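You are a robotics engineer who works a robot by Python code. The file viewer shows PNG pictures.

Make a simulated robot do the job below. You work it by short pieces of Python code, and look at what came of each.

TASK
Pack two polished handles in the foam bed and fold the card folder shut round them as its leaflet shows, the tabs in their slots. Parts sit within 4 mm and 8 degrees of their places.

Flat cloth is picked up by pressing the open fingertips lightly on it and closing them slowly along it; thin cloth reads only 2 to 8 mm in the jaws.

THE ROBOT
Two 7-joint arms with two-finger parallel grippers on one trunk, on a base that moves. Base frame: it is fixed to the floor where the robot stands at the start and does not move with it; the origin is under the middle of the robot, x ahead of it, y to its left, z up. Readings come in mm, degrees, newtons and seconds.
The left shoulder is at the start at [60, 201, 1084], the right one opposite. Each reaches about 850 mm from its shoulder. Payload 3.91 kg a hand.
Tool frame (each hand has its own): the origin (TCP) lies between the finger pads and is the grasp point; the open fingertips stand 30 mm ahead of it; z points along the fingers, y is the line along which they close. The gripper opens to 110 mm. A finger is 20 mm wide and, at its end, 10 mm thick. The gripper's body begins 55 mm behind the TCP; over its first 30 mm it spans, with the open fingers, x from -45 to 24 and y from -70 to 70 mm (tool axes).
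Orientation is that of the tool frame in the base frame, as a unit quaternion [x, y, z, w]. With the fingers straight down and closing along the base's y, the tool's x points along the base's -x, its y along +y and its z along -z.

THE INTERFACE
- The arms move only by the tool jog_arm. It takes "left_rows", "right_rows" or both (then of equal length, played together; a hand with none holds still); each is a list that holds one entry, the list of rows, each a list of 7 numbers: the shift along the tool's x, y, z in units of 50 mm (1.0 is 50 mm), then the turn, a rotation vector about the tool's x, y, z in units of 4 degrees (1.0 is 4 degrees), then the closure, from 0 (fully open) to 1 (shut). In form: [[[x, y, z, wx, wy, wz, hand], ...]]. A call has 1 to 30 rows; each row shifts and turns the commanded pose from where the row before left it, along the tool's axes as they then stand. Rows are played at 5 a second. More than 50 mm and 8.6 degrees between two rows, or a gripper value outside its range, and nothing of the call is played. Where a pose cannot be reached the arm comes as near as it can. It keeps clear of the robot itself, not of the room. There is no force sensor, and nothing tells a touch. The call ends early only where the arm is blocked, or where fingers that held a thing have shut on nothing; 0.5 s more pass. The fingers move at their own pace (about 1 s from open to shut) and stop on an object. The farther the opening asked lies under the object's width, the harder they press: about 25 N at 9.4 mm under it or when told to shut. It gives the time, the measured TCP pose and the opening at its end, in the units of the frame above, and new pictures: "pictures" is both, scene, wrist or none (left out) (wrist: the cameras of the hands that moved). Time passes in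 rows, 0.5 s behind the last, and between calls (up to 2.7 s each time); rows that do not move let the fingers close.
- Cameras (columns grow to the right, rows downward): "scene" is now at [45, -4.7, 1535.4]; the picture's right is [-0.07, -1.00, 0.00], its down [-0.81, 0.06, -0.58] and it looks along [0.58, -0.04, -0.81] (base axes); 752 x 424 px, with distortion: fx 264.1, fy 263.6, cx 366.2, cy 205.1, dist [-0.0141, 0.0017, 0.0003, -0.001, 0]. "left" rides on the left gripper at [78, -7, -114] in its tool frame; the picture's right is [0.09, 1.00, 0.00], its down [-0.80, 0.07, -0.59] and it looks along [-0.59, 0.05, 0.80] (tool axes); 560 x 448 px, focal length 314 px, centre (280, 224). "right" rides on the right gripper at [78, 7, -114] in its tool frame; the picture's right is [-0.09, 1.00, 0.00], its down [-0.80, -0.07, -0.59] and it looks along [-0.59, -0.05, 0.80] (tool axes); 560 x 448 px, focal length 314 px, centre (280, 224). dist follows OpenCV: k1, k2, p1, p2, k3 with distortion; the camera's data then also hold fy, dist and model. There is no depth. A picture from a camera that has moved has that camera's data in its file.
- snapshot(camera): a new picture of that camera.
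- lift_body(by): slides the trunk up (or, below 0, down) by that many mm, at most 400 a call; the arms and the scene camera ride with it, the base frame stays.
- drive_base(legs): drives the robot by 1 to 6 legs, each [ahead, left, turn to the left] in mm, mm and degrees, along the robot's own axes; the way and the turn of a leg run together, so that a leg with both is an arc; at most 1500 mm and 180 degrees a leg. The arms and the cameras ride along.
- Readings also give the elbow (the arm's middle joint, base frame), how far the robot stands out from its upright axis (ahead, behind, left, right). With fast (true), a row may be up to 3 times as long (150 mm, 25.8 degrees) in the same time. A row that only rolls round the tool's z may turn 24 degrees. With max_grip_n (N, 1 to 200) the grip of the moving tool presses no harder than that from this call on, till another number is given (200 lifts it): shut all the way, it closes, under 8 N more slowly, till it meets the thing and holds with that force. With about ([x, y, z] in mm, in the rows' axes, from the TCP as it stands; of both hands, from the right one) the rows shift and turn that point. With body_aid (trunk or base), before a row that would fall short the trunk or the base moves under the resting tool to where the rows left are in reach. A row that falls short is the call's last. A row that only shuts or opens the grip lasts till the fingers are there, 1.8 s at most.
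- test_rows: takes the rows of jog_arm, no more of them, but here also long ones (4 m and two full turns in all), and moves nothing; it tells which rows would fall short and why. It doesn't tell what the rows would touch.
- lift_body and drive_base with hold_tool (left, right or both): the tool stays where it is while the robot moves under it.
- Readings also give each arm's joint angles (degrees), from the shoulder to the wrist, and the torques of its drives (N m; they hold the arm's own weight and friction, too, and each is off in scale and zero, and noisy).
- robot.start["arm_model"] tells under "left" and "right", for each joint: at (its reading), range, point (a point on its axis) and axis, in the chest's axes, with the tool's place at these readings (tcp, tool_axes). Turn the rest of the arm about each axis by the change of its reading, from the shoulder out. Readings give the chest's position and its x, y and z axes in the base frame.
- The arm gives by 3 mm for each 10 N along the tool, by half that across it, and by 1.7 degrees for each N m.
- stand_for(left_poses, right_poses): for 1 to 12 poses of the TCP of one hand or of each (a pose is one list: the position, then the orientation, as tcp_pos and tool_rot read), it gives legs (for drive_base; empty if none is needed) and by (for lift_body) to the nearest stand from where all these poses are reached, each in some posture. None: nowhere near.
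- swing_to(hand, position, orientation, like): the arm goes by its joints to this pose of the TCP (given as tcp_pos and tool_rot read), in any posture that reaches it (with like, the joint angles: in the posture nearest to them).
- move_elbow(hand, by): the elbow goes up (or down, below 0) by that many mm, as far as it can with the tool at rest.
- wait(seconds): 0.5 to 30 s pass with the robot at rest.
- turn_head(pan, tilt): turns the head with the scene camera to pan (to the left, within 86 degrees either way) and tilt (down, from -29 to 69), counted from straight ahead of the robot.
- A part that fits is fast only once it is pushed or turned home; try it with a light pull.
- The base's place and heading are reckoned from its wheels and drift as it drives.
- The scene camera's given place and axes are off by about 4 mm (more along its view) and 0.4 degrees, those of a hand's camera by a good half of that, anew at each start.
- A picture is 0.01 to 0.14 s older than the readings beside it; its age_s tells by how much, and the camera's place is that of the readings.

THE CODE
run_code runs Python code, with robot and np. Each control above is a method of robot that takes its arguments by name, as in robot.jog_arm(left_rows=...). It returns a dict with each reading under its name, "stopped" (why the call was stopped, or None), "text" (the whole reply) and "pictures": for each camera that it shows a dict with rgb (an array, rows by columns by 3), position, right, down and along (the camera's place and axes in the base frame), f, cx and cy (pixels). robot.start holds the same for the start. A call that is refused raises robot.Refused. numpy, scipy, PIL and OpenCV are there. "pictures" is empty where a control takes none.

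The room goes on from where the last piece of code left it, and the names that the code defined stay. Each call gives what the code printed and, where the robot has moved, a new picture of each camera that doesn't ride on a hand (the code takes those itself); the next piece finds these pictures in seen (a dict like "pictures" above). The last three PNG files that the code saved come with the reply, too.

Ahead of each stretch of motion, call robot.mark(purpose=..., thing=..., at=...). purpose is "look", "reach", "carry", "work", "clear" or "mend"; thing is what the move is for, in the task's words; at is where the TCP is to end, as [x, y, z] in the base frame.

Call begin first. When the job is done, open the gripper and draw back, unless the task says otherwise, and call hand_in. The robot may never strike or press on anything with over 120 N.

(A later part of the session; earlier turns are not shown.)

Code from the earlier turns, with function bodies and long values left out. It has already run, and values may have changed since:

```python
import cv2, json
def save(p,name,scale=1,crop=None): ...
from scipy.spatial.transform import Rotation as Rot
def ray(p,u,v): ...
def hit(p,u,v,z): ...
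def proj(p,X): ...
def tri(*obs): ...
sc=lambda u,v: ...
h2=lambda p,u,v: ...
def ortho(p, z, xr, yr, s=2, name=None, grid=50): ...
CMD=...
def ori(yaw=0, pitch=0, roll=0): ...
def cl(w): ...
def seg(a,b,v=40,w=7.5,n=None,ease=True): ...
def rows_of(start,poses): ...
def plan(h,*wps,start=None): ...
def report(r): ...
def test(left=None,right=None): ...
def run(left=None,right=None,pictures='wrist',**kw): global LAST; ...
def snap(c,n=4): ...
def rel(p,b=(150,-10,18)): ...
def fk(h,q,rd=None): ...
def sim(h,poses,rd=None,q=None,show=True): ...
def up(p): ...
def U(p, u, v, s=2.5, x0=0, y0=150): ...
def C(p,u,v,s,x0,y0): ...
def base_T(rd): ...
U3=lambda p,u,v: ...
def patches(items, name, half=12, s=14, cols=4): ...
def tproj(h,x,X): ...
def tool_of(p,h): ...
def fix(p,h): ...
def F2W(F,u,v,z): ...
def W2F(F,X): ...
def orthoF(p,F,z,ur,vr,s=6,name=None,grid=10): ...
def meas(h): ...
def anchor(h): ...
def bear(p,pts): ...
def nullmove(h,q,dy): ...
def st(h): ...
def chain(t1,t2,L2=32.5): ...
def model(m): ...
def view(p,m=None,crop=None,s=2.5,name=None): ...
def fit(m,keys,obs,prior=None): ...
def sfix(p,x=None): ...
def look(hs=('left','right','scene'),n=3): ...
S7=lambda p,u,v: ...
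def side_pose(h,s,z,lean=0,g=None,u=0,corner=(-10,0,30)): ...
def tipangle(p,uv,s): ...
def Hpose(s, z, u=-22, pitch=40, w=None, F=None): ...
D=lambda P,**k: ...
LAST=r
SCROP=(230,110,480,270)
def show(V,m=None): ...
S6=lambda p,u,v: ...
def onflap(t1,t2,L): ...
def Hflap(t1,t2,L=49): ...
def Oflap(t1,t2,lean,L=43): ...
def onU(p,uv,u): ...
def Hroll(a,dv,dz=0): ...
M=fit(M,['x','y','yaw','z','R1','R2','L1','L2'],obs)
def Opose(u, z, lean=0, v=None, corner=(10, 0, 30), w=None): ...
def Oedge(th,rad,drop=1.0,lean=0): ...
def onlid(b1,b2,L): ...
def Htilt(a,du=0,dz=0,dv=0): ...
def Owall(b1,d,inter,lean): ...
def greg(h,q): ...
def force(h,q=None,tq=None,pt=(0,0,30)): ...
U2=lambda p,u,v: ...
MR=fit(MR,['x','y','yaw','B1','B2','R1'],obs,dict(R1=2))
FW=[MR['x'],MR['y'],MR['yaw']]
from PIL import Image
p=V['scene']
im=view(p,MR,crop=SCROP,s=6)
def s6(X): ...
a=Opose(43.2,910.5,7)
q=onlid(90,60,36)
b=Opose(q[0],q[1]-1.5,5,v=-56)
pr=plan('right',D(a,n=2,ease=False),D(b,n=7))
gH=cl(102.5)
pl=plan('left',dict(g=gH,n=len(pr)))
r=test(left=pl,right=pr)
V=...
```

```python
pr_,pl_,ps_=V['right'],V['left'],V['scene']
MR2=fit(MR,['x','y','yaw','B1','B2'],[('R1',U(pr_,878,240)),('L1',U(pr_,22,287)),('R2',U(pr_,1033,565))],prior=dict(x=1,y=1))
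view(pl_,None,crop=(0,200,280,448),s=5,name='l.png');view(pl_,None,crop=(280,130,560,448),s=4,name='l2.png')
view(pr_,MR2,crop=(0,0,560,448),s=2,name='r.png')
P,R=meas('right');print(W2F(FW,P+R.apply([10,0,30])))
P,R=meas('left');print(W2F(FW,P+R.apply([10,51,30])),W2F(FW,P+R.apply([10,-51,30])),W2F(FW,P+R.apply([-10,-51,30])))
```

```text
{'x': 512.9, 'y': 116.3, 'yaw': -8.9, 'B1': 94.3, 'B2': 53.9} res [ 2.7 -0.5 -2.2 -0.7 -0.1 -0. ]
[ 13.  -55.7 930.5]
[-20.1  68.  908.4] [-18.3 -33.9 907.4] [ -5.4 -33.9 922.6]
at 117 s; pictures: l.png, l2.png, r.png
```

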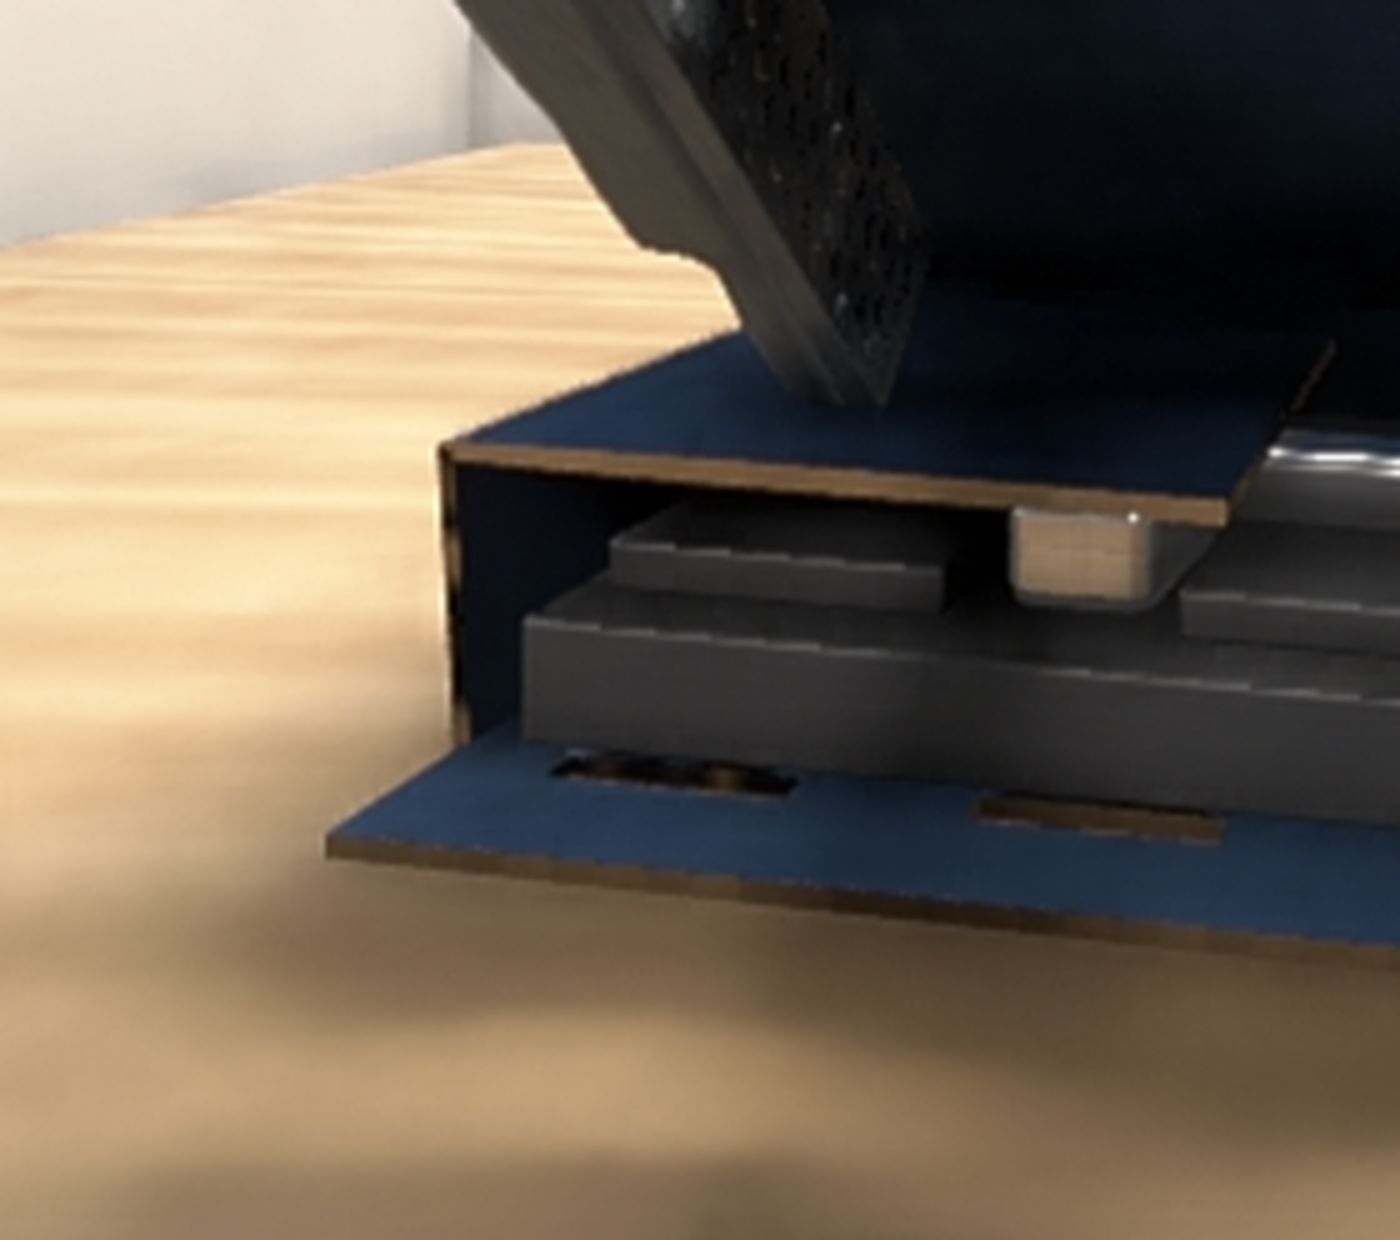

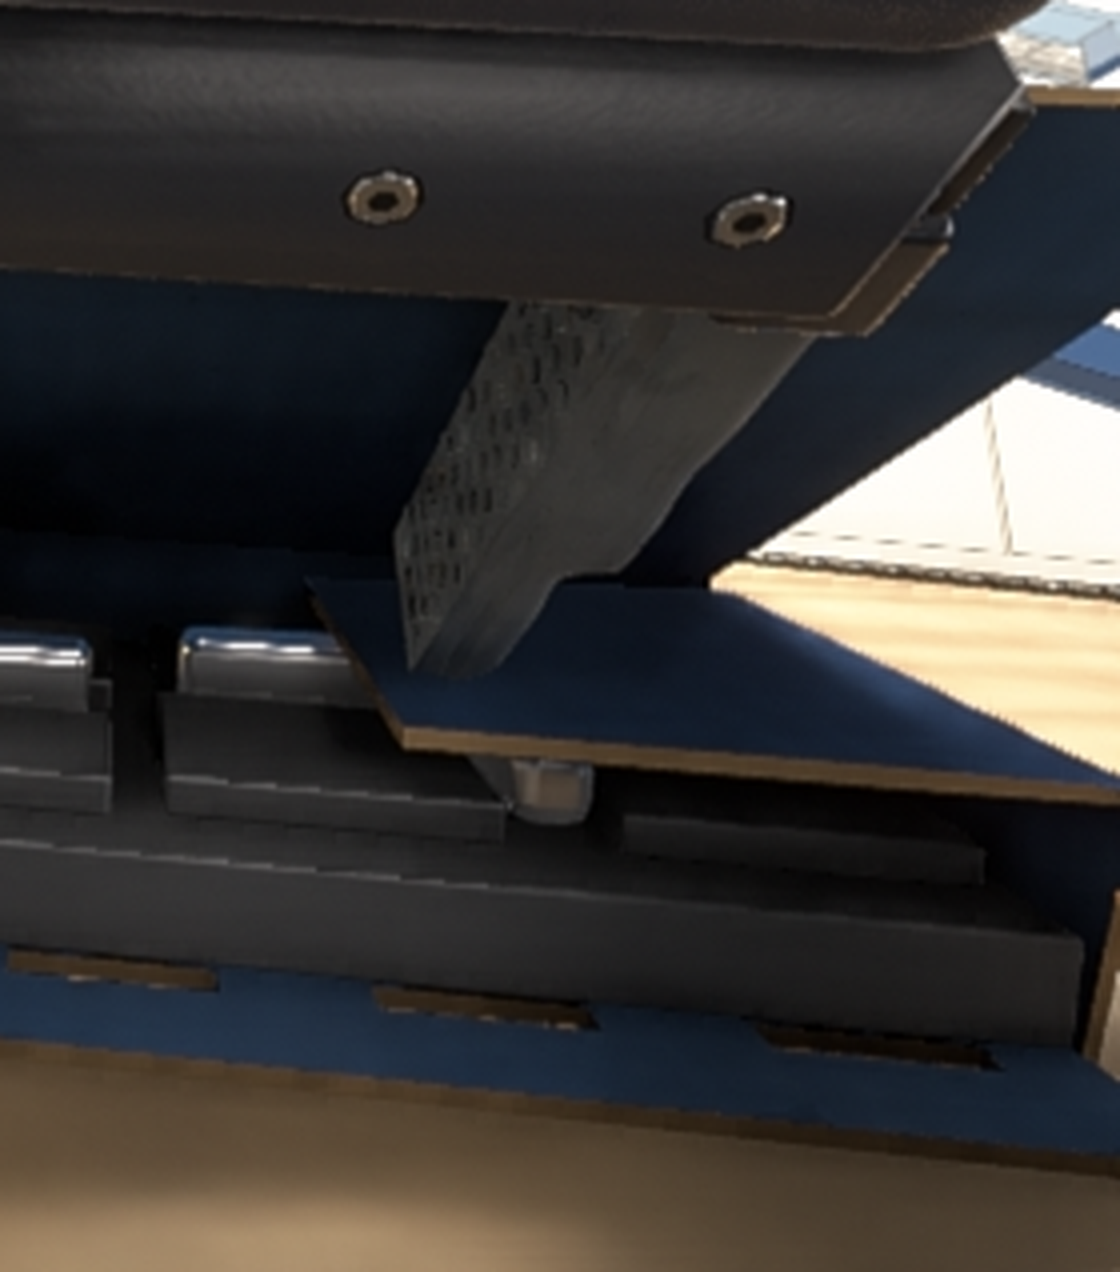

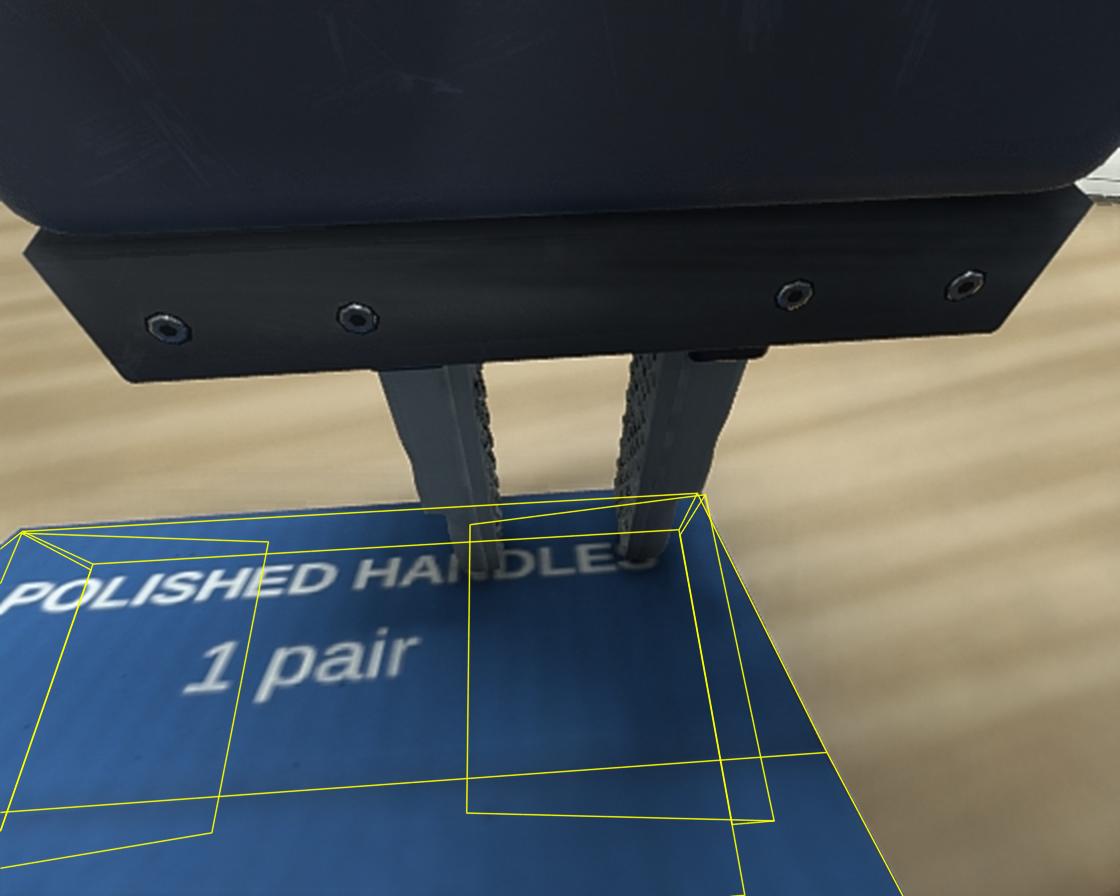

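```python
from scipy.spatial import cKDTree
def boxpts(x,y,z,s=8):
    g=[np.linspace(a,b,max(2,int((b-a)/s)+1)) for a,b in (x,y,z)];return np.stack(np.meshgrid(*g),-1).reshape(-1,3)
def handpts(h,pose):
    w=(1-pose[2])*55;cy=-7 if h=='left' else 7
    a=np.linspace(0,2*np.pi,24);cyl=np.array([[46*np.cos(t),46*np.sin(t),z] for t in a for z in range(-250,-120,10)])
    X=np.r_[boxpts((-10,10),(w,w+10),(5,30)),boxpts((-10,10),(-w-10,-w),(5,30)),boxpts((-11,11),(w,w+18),(-55,5)),boxpts((-11,11),(-w-18,-w),(-55,5)),
      boxpts((-28,28),(-72,72),(-125,-55)),boxpts((-46,-24),(-22,22),(-100,-55)),boxpts((55,100),(cy-22,cy+22),(-145,-100)),cyl]
    return pose[0]+pose[1].apply(X)
def gap(pl,pr):
    n=max(len(pl),len(pr));pl=list(pl)+[pl[-1]]*(n-len(pl));pr=list(pr)+[pr[-1]]*(n-len(pr))
    return [round(cKDTree(handpts('left',a)).query(handpts('right',b))[0].min()) for a,b in zip(pl,pr)]
FW=[512.6,116.4,-8.3]
c0=CMD['left'][0]+CMD['left'][1].apply([10,0,30]);RL0=CMD['left'][1];print(W2F(FW,c0))
def Lout(du,dz,a=0,dv=0,g=None):
    R2=RL0*Rot.from_euler('y',a,degrees=True);return [c0+F2W([0,0,FW[2]],du,dv,dz)-R2.apply([10,0,30]),R2,gH if g is None else g]
way=[(0,4,0),(-2,9,0),(-7,14,0),(-16,19,1),(-28,24,2.5),(-42,28,4.5),(-56,32,6.5),(-68,35,8.5),(-78,38,10),(-84,40,11),(-86,41,11.5)]
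pl=[Lout(*w) for w in way]
def lidlimit(pose):
    X=np.array([W2F(FW,pose[0]+pose[1].apply([-10,0,z])) for z in np.arange(-55,30.1,1)])
    d=X[:,[0,2]]-[43.8,911];k=np.hypot(*d.T)<120
    return round(float(np.degrees(np.arctan2(d[k,1],-d[k,0])).max()),1) if k.any() else 0
print([lidlimit(p) for p in pl]); print(np.degrees(np.arccos(-pl[-1][1].apply([0,0,1])[2])))
cR=W2F(FW,CMD['right'][0]+CMD['right'][1].apply([10,0,30]));print(cR)
VO=cR[1]
def Olid(a,lean,L=35.5,dz=-2):
    q=onlid(90,90-a,L);return Opose(q[0],q[1]+dz,lean)
angs=[31,31,31,30.5,29.5,28,26,23.5,20,16,12,8.5,5.5,3.5,2.5]
pr=[Olid(a,5-10*(31-a)/28.5) for a in angs]
print([W2F(FW,p[0]+p[1].apply([10,0,30])) for p in (pr[0],pr[-1])])
pl+= [pl[-1]]*(len(pr)-len(pl))
print(gap(pl,pr));sim('left',pl);sim('right',pr);test(left=pl,right=pr)
```

```text
[-18.6  16.8 903.5]
[29.6, 30.8, 31.1, 30.5, 28.9, 25.9, 22.3, 0, 0, 0, 0]
37.503133386065045
[ 14.5 -55.5 928.4]
[array([ 13.9, -55.5, 928.1]), array([  8.4, -55.5, 911.5])]
[19, 20, 25, 34, 35, 36, 37, 37, 37, 36, 33, 31, 28, 27, 26]
left q end [-37.4 -14.5  11.9 135.6 -36.5  43.3  42.4] elbow [  30.9  332.1 1222.9] wrist [ 276.9  160.5 1137. ] min wall gap elbow 14
right q end [-44.7  19.9  -9.6 104.  -19.   67.   70. ] elbow [ 355.9 -189.6 1259.2] wrist [ 502.4   61.8 1146.5] min wall gap elbow 560
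every row is in reach
at 117 s; pictures: scene
```

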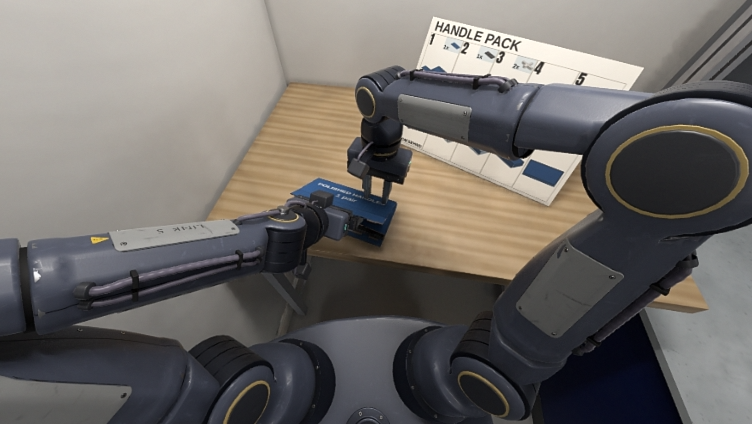

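```python
def Pinch(uf,z,w,v=58,lean=15,tilt=0):
    # front finger's inner bottom edge (middle) at (uf,v,z); tilt>0: front finger lower than the back one
    R=ori(FW[2]-90,lean)*Rot.from_euler('x',-tilt,degrees=True)
    return [F2W(FW,uf,v,z)-R.apply([0,-w/2,30]),R,cl(w)]
pp=Pinch(-57,930,110)
print([W2F(FW,pp[0]+pp[1].apply(t)) for t in ([0,55,30],[0,-55,30],[78,-7,-114])])
pp=Pinch(-57,930,110,tilt=5)
print([W2F(FW,pp[0]+pp[1].apply(t)) for t in ([0,55,30],[0,-55,30],[78,-7,-114])])
for k in (1,1.5,2,2.3):
    pl=[Lout(w[0],w[1],w[2]*k) for w in way]
    print(k,[lidlimit(p) for p in pl],gap(pl,pr));o=sim('left',pl)
    for lean in (5,15):
        p2=plan('left',D(Pinch(-57,935,110,lean=lean)),start=pl[-1])
        o2=sim('left',p2,q=o[-1][0]);print('   ',gap(p2,pr[-1:]))
```

```text
[array([ 53.,  58., 930.]), array([-57.,  58., 930.]), array([  -9. ,  170.6, 1048.9])]
[array([ 52.6,  60.5, 939.3]), array([-57.,  58., 930.]), array([ -21.7,  171.6, 1052.4])]
1 [29.6, 30.8, 31.1, 30.5, 28.9, 25.9, 22.3, 0, 0, 0, 0] [19, 20, 25, 34, 35, 36, 37, 37, 37, 36, 33, 31, 28, 27, 26]
left q end [-37.4 -14.5  11.9 135.6 -36.5  43.3  42.4] elbow [  30.9  332.1 1222.9] wrist [ 276.9  160.5 1137. ] min wall gap elbow 14
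left q end [-33.6  21.9  -6.5  93.6 -10.7  74.2 -84.7] elbow [ 231.4  272.3 1251.6] wrist [ 522.   194.4 1169.1] min wall gap elbow 14
    [24, 22, 21, 20, 17, 16, 16, 17, 16, 9, 7, 2, 2, 4, 4, 4, 3]
left q end [-32.9  21.9 -13.1  92.9   1.1  74.2 -95.1] elbow [ 231.5  273.9 1251.2] wrist [ 527.8  234.3 1162. ] min wall gap elbow 14
    [25, 24, 23, 22, 20, 19, 20, 22, 24, 19, 15, 14, 13, 14, 15, 17, 19]
1.5 [29.6, 30.8, 31.1, 30.6, 29.2, 26.4, 22.8, 0, 0, 0, 0] [19, 20, 25, 33, 32, 32, 32, 32, 30, 28, 26, 24, 22, 22, 22]
left q end [-36.3 -11.3  11.7 131.5 -31.5  48.2  37.3] elbow [  47.3  326.8 1231.1] wrist [ 296.7  158.1 1149.6] min wall gap elbow 20
left q end [-28.6  21.8   0.1  93.6 -13.   74.6 -82.6] elbow [ 233.5  282.7 1248.4] wrist [ 522.   194.4 1169.1] min wall gap elbow 21
    [21, 18, 15, 13, 10, 10, 10, 12, 11, 7, 4, 4, 1, 5, 4, 4, 3]
left q end [-26.8  21.5  -5.1  92.9  -1.8  74.2 -92.5] elbow [ 232.4  286.8 1247.6] wrist [ 527.8  234.3 1162. ] min wall gap elbow 21
    [21, 19, 17, 14, 13, 13, 15, 17, 20, 16, 13, 12, 12, 13, 15, 17, 19]
2 [29.6, 30.8, 31.1, 30.9, 29.7, 26.9, 23.1, 18.6, 0, 0, 0] [19, 20, 25, 32, 30, 29, 28, 27, 26, 23, 21, 18, 16, 14, 14]
left q end [-35.   -7.8  11.8 127.3 -27.6  53.2  33.4] elbow [  65.3  321.4 1238.6] wrist [ 317.7  155.6 1160.1] min wall gap elbow 27
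left q end [-24.4  21.9   5.5  93.6 -14.9  75.  -80.9] elbow [ 235.4  291.2 1245.6] wrist [ 522.   194.4 1169.1] min wall gap elbow 28
    [12, 10, 8, 5, 4, 5, 6, 7, 8, 6, 2, 2, 2, 4, 4, 4, 3]
left q end [-21.8  21.5   1.5  92.9  -4.   74.3 -90.5] elbow [ 233.5  297.1 1244.3] wrist [ 527.8  234.3 1162. ] min wall gap elbow 28
    [13, 11, 9, 7, 7, 7, 9, 12, 16, 12, 12, 10, 11, 12, 14, 17, 19]
2.3 [29.6, 30.8, 31.1, 31.1, 29.9, 27.3, 23.3, 18.6, 0, 0, 0] [19, 20, 25, 32, 29, 27, 26, 25, 23, 22, 18, 13, 10, 9, 9]
left q end [-34.2  -5.7  11.9 124.9 -25.7  56.3  31.6] elbow [  76.9  318.2 1242.6] wrist [ 330.8  154.1 1165.3] min wall gap elbow 31
left q end [-22.3  22.    8.3  93.6 -15.9  75.2 -80.1] elbow [ 236.5  295.5 1244. ] wrist [ 522.   194.4 1169.1] min wall gap elbow 33
    [7, 6, 4, 1, 4, 4, 5, 4, 7, 4, 2, 1, 3, 3, 4, 4, 3]
left q end [-19.3  21.5   4.8  92.9  -5.2  74.4 -89.4] elbow [ 234.1  302.2 1242.5] wrist [ 527.8  234.3 1162. ] min wall gap elbow 32
    [8, 6, 4, 4, 2, 5, 7, 12, 12, 11, 9, 10, 11, 14, 17, 19]
at 117 s; pictures: none, as the robot has not moved
```

```python
way=[(0,4,0),(-2,9,0),(-7,14,1),(-15,19,3),(-26,24,6),(-38,29,9.5),(-50,34,13),(-60,39,16),(-67,43,18),(-71,46,19.5),(-73,48,20)]
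pl=[Lout(*w) for w in way]
angs=[31,31,31,31,30.5,29,27,25,22.5,19,15,11,7.5,5,3.3,2.5]
pr=[Olid(a,5-4*(31-a)/28.5) for a in angs]
print([lidlimit(p) for p in pl],gap(pl,pr));o=sim('left',pl)
X=W2F(FW,pl[-1][0]+pl[-1][1].apply([-10,0,30]));print(X,np.hypot(X[0]-43.8,X[2]-911))
for lean,v in ((15,65),(20,62),(25,60)):
    p2=plan('left',D(Pinch(-57,930,110,v=v,lean=lean)),start=pl[-1]);p2+=plan('left',D(Pinch(-45,886,90,v=v,lean=lean)),start=p2[-1])
    o2=sim('left',p2,q=o[-1][0]);print('   ',gap(p2,pr[-1:]))
pl+= [pl[-1]]*(len(pr)-len(pl));test(left=pl,right=pr)
```

```text
[29.6, 30.8, 31.6, 31.7, 30.7, 29.1, 26.3, 23.8, 0, 0, 0] [19, 20, 25, 31, 29, 28, 27, 26, 25, 23, 22, 22, 21, 19, 19, 18]
left q end [-34.   -7.6  12.7 126.8 -29.6  50.9  34.5] elbow [  66.5  320.4 1239.3] wrist [ 319.5  155.1 1161.9] min wall gap elbow 28
[-74.1  17.2 961.2] 128.15576528592126
left q end [-19.3  24.5   0.7  97.7  -4.5  66.3 -93. ] elbow [ 251.   299.8 1237.9] wrist [ 530.8  241.  1113. ] min wall gap elbow 29
    [18, 17, 15, 15, 16, 17, 21, 24, 26, 23, 20, 19, 20, 21, 23, 24, 26, 26, 29]
left q end [-18.3  24.8  -1.2  97.3   1.3  66.8 -98.2] elbow [ 252.9  301.9 1236.5] wrist [ 533.2  257.3 1106.8] min wall gap elbow 29
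    [18, 17, 16, 16, 17, 19, 23, 29, 27, 25, 23, 24, 25, 27, 30, 31, 31, 35]
left q end [ -17.3   25.4   -3.3   96.9    7.1   67.7 -103.4] elbow [ 256.3  303.9 1234.6] wrist [ 535.6  274.1 1099. ] min wall gap elbow 29
    [18, 17, 16, 17, 18, 21, 25, 31, 31, 29, 28, 29, 31, 33, 36, 38, 38, 40]
every row is in reach
at 117 s; pictures: scene
```

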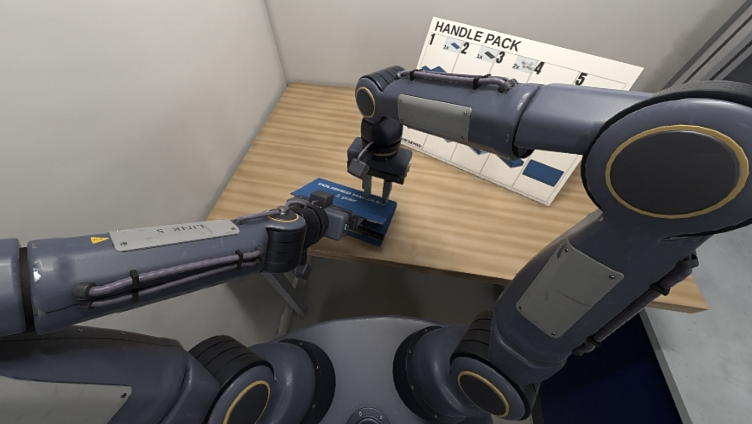

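```python
robot.mark(purpose='clear',thing='end flaps of the card folder',at=[float(x) for x in pl[-1][0]])
run(left=pl[:4],right=pr[:4])
V=look();show(V);print(force('left')[0],force('right')[0],LAST['left_elbow'])
```

```text
t 118.1 stopped None
left [466.7 140.6 948.6] err [-0.5  1.5 -1.9] rot [0.2 0.  0.3] w 102.5 q [-29.7, -1.3, 14.3, 136.9, -68.5, 28.1, 70.1]
right [530.   58.7 959.3] err [-0.8  1.   2.1] rot [-0.2 -0.6 -0.1] w 29.5 q [-39.4, 21.4, -8.9, 97.0, -10.7, 75.0, 61.7]
[-1.3  1.4  0.1] [ 3.1 -0.4  5.7] [99.8, 313.0, 1248.9]
at 118 s; pictures: scene, l.png, r.png, s.png
```

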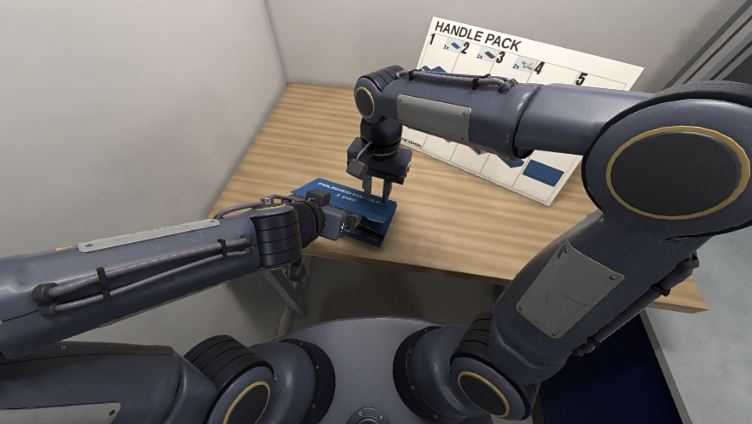

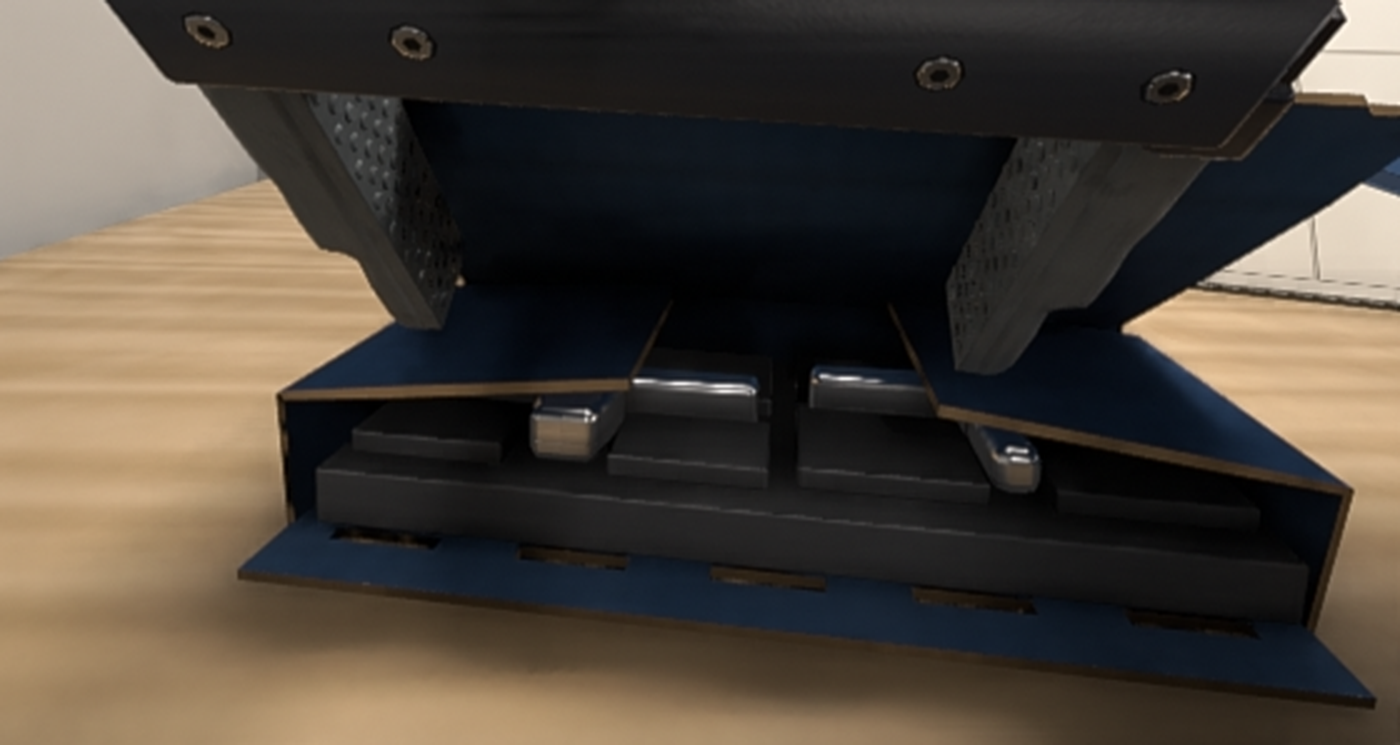

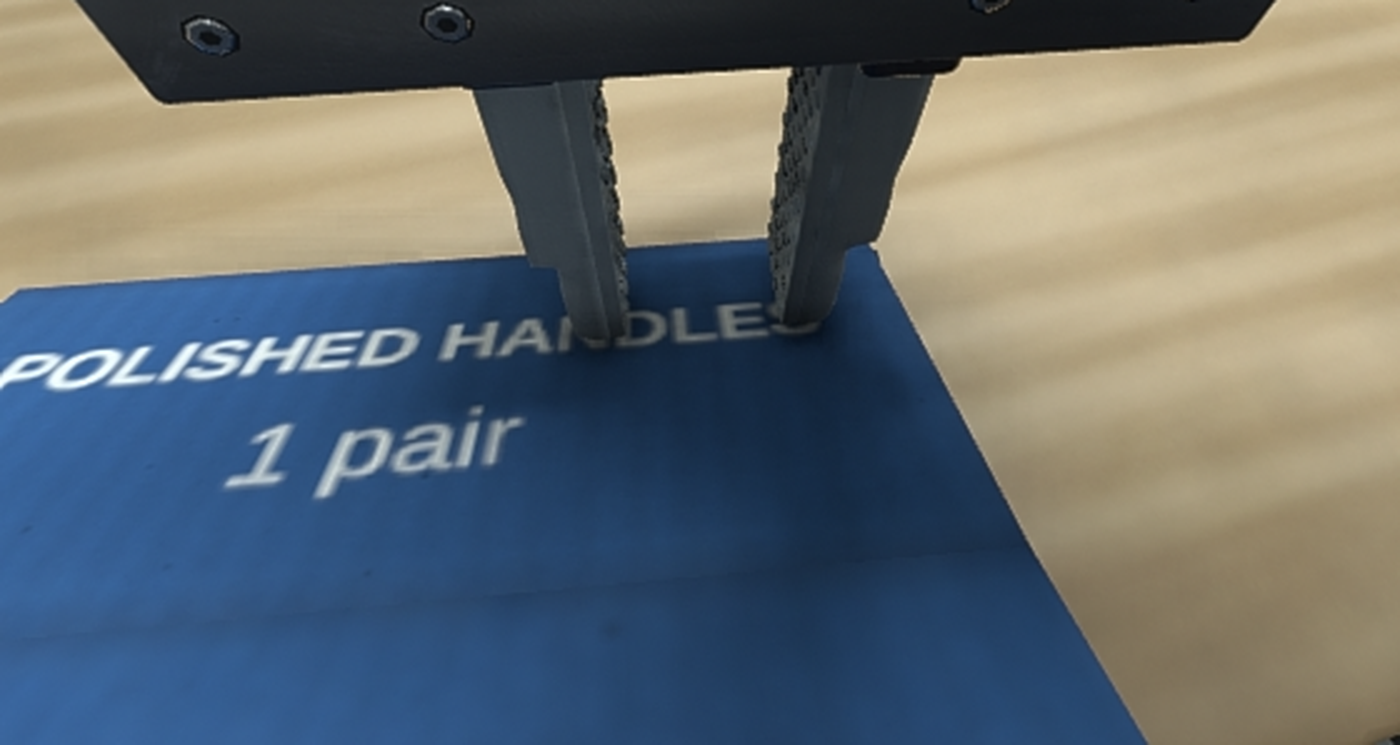

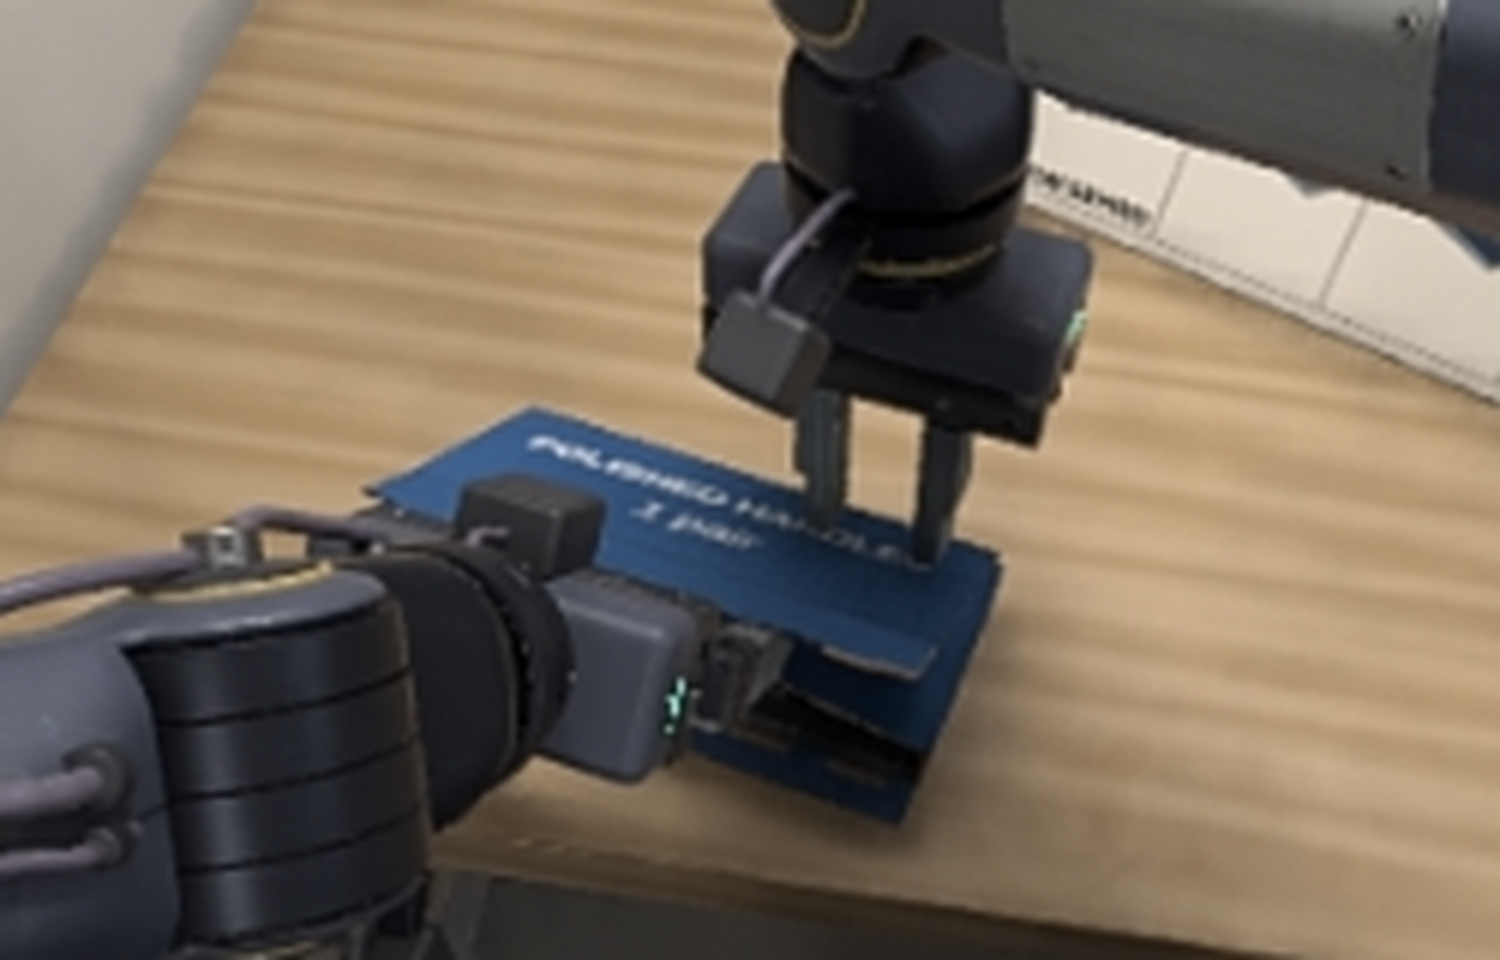

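```python
p=V['left'];V_flaps=V
M=fit(M,['x','y','yaw','z','L1','L2','R1','R2'],[(k,U(p,*uv)) for k,uv in dict(Le=(238,576),Re=(1375,703),Lh2f=(283,396),Rh2f=(1347,490),Lh1f=(291,524),Rh1f=(1311,630),Ltf=(630,384),Rtf=(938,410)).items()])
robot.mark(purpose='work',thing='lid of the card folder',at=[float(x) for x in pr[-1][0]])
run(left=pl[4:],right=pr[4:])
V=look();show(V);print(force('left')[0],force('right')[0],LAST['left_elbow'])
```

```text
{'x': 510.4, 'y': 118.2, 'yaw': -8.5, 'z': 879.9, 'L1': 86.9, 'L2': 88.9, 'R1': 85.2, 'R2': 90.6} res [-0.8  0.1  0.6  0.2  1.   1.8 -0.7  1.9 -0.2 -1.9  0.6 -2.3 -1.   0.
  0.5  0.1]
t 121.5 stopped None
left [417.9 146.4 982.4] err [-0.7 -0.  -0.2] rot [0.2 0.2 0. ] w 102.7 q [-33.8, -7.7, 13.4, 127.3, -29.8, 50.9, 35.1]
right [522.2  58.7 942.3] err [-1.1 -0.1  0.9] rot [-0.2 -0.2 -0.4] w 29.4 q [-41.4, 20.9, -9.1, 101.6, -13.6, 69.8, 65.3]
[ 1.7  0.2 -1.8] [ 1.1 -0.9  4. ] [67.1, 320.4, 1240.8]
at 122 s; pictures: scene, l.png, r.png, s.png
```

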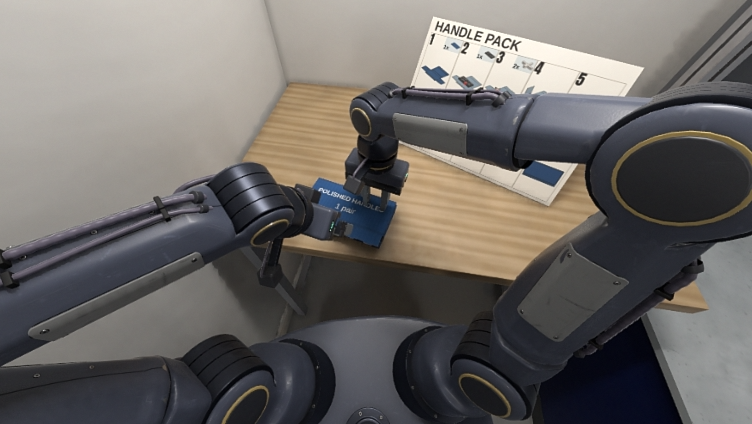

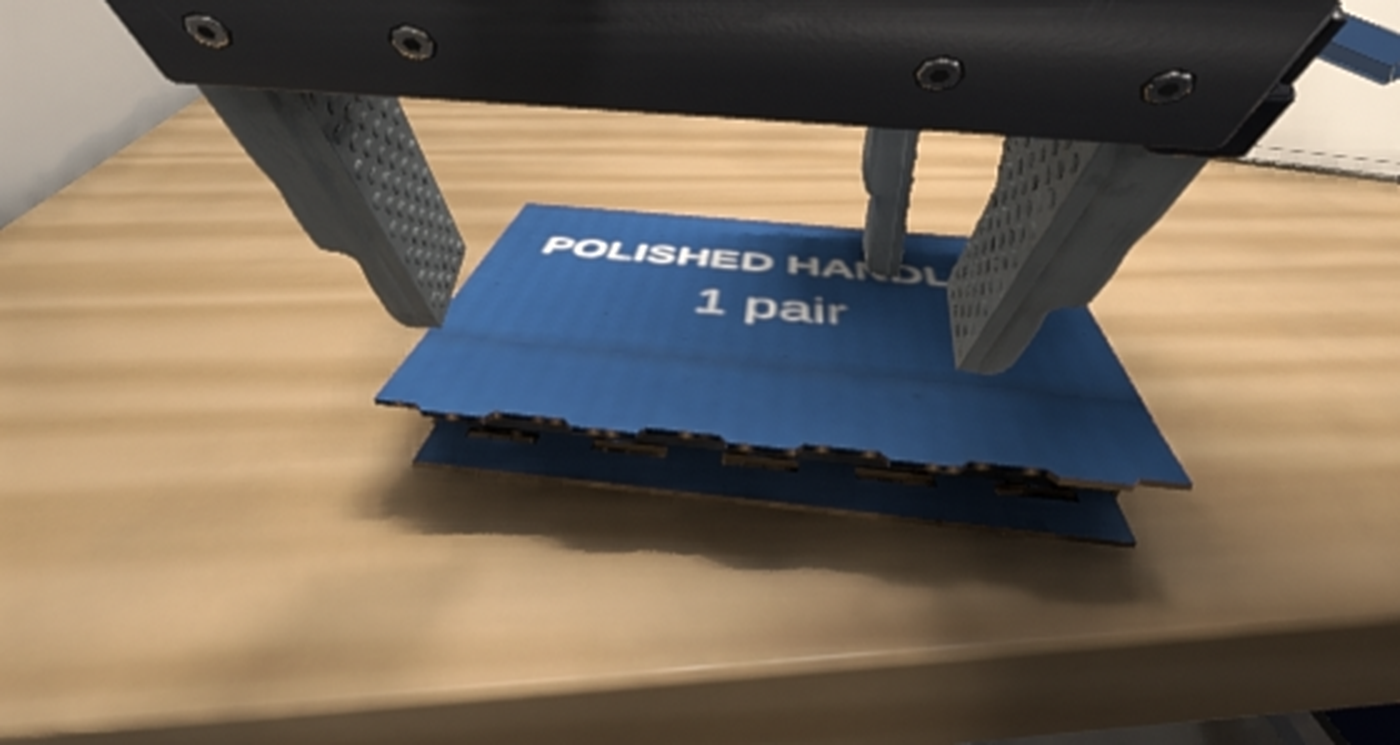

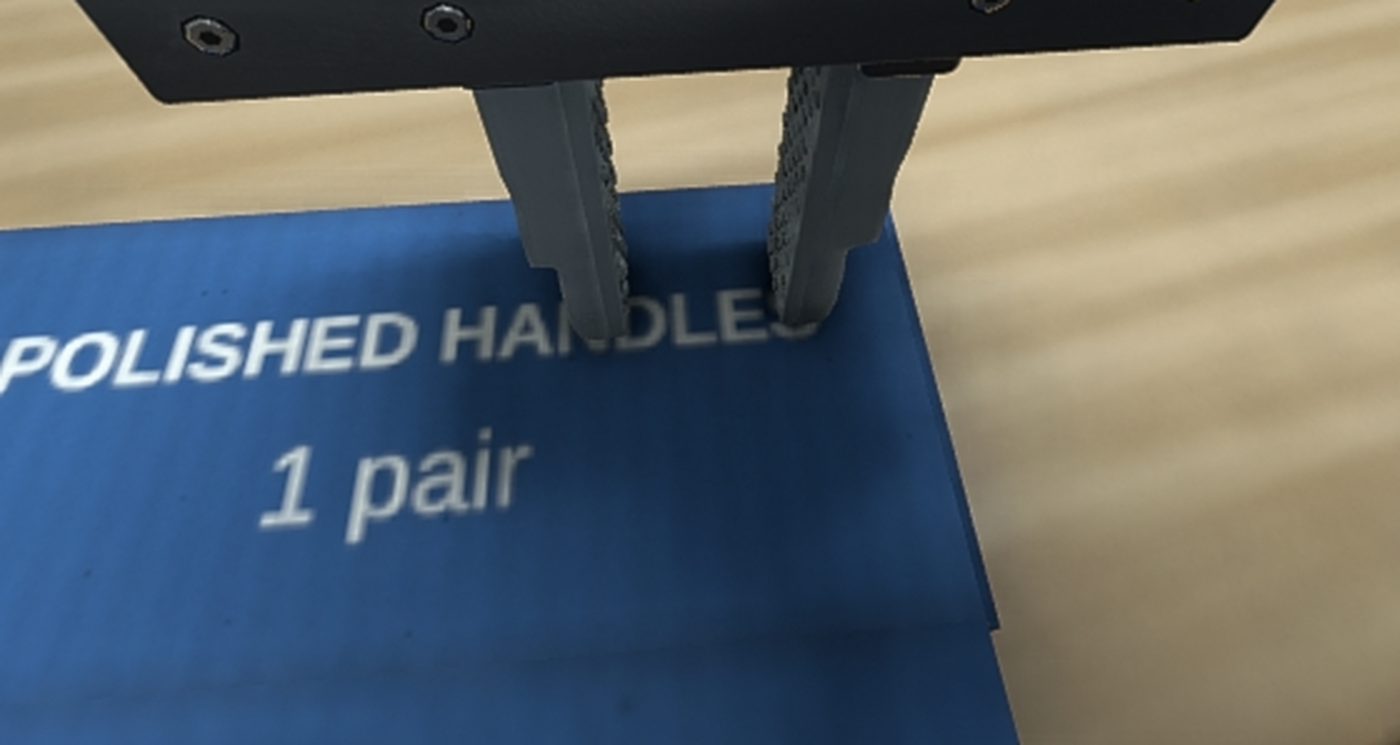

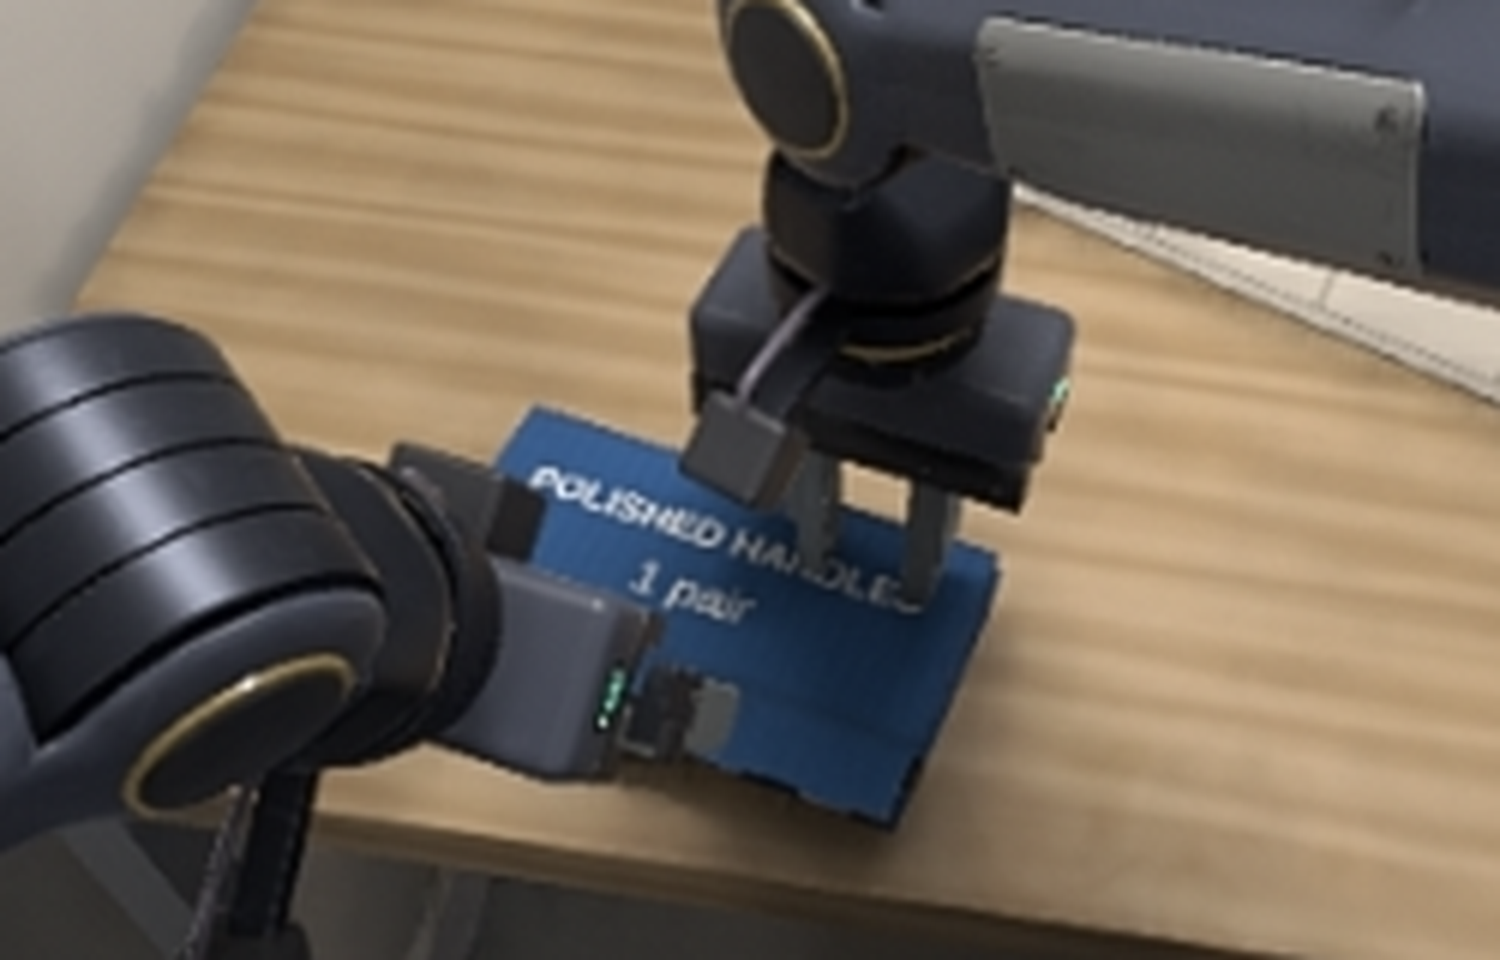

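```python
p=V['left'];V_lid=V
M.update(B1=87,B2=92,B3=0,L2=93,R2=95)
M=fit(M,['x','y','yaw','z','B1','B2','B3'],[(k,U(p,*uv)) for k,uv in dict(Le=(413,463),Re=(1135,543),L1=(527,206),L3=(375,402),R3=(1192,486),R2=(1141,402)).items()],prior=dict(B3=2,z=1))
view(p,M,crop=(130,210,500,390),s=4,name='l.png');view(p,None,crop=(130,290,330,360),s=7,name='l2.png')
q=V['right']
view(q,M,crop=(0,150,560,448),s=2.5,name='r.png')
FM=[M['x'],M['y'],M['yaw']]
P=model(M)
for k in ['L1','L2','L3']: print(k,W2F(FM,P[k]))
for nm,uv in dict(flapcorner=(1000,628),lidedge=(990,630),crease=(987,618),crease2=(0,705),back=(770,184),back2=(0,230)).items(): print(nm,W2F(FM,hit(*U(q,*uv),912.5 if nm!='flapcorner' else 910)))
Pm,Rm=meas('right');print(W2F(FM,Pm+Rm.apply([10,0,30])))
```

```text
{'x': 509.3, 'y': 116.4, 'yaw': -8.9, 'z': 880.5, 'B1': 84.1, 'B2': 95.0, 'B3': -0.2} res [-0.7 -0.3  0.4 -0.3  0.5  0.3 -0.1  0.1 -0.1 -0.2  0.2  0.2]
L1 [ 47.   96.5 911.1]
L2 [-40.3  96.5 912.5]
L3 [-70.   96.5 913.1]
flapcorner [-41.9 -96.8 910. ]
lidedge [-42.3 -94.3 912.5]
crease [-40.6 -94.3 912.5]
crease2 [-40.4  56.  912.5]
back [ 45.8 -71.1 912.5]
back2 [ 46.3  92.4 912.5]
[ 11.7 -54.4 912.4]
at 122 s; pictures: l.png, l2.png, r.png
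```

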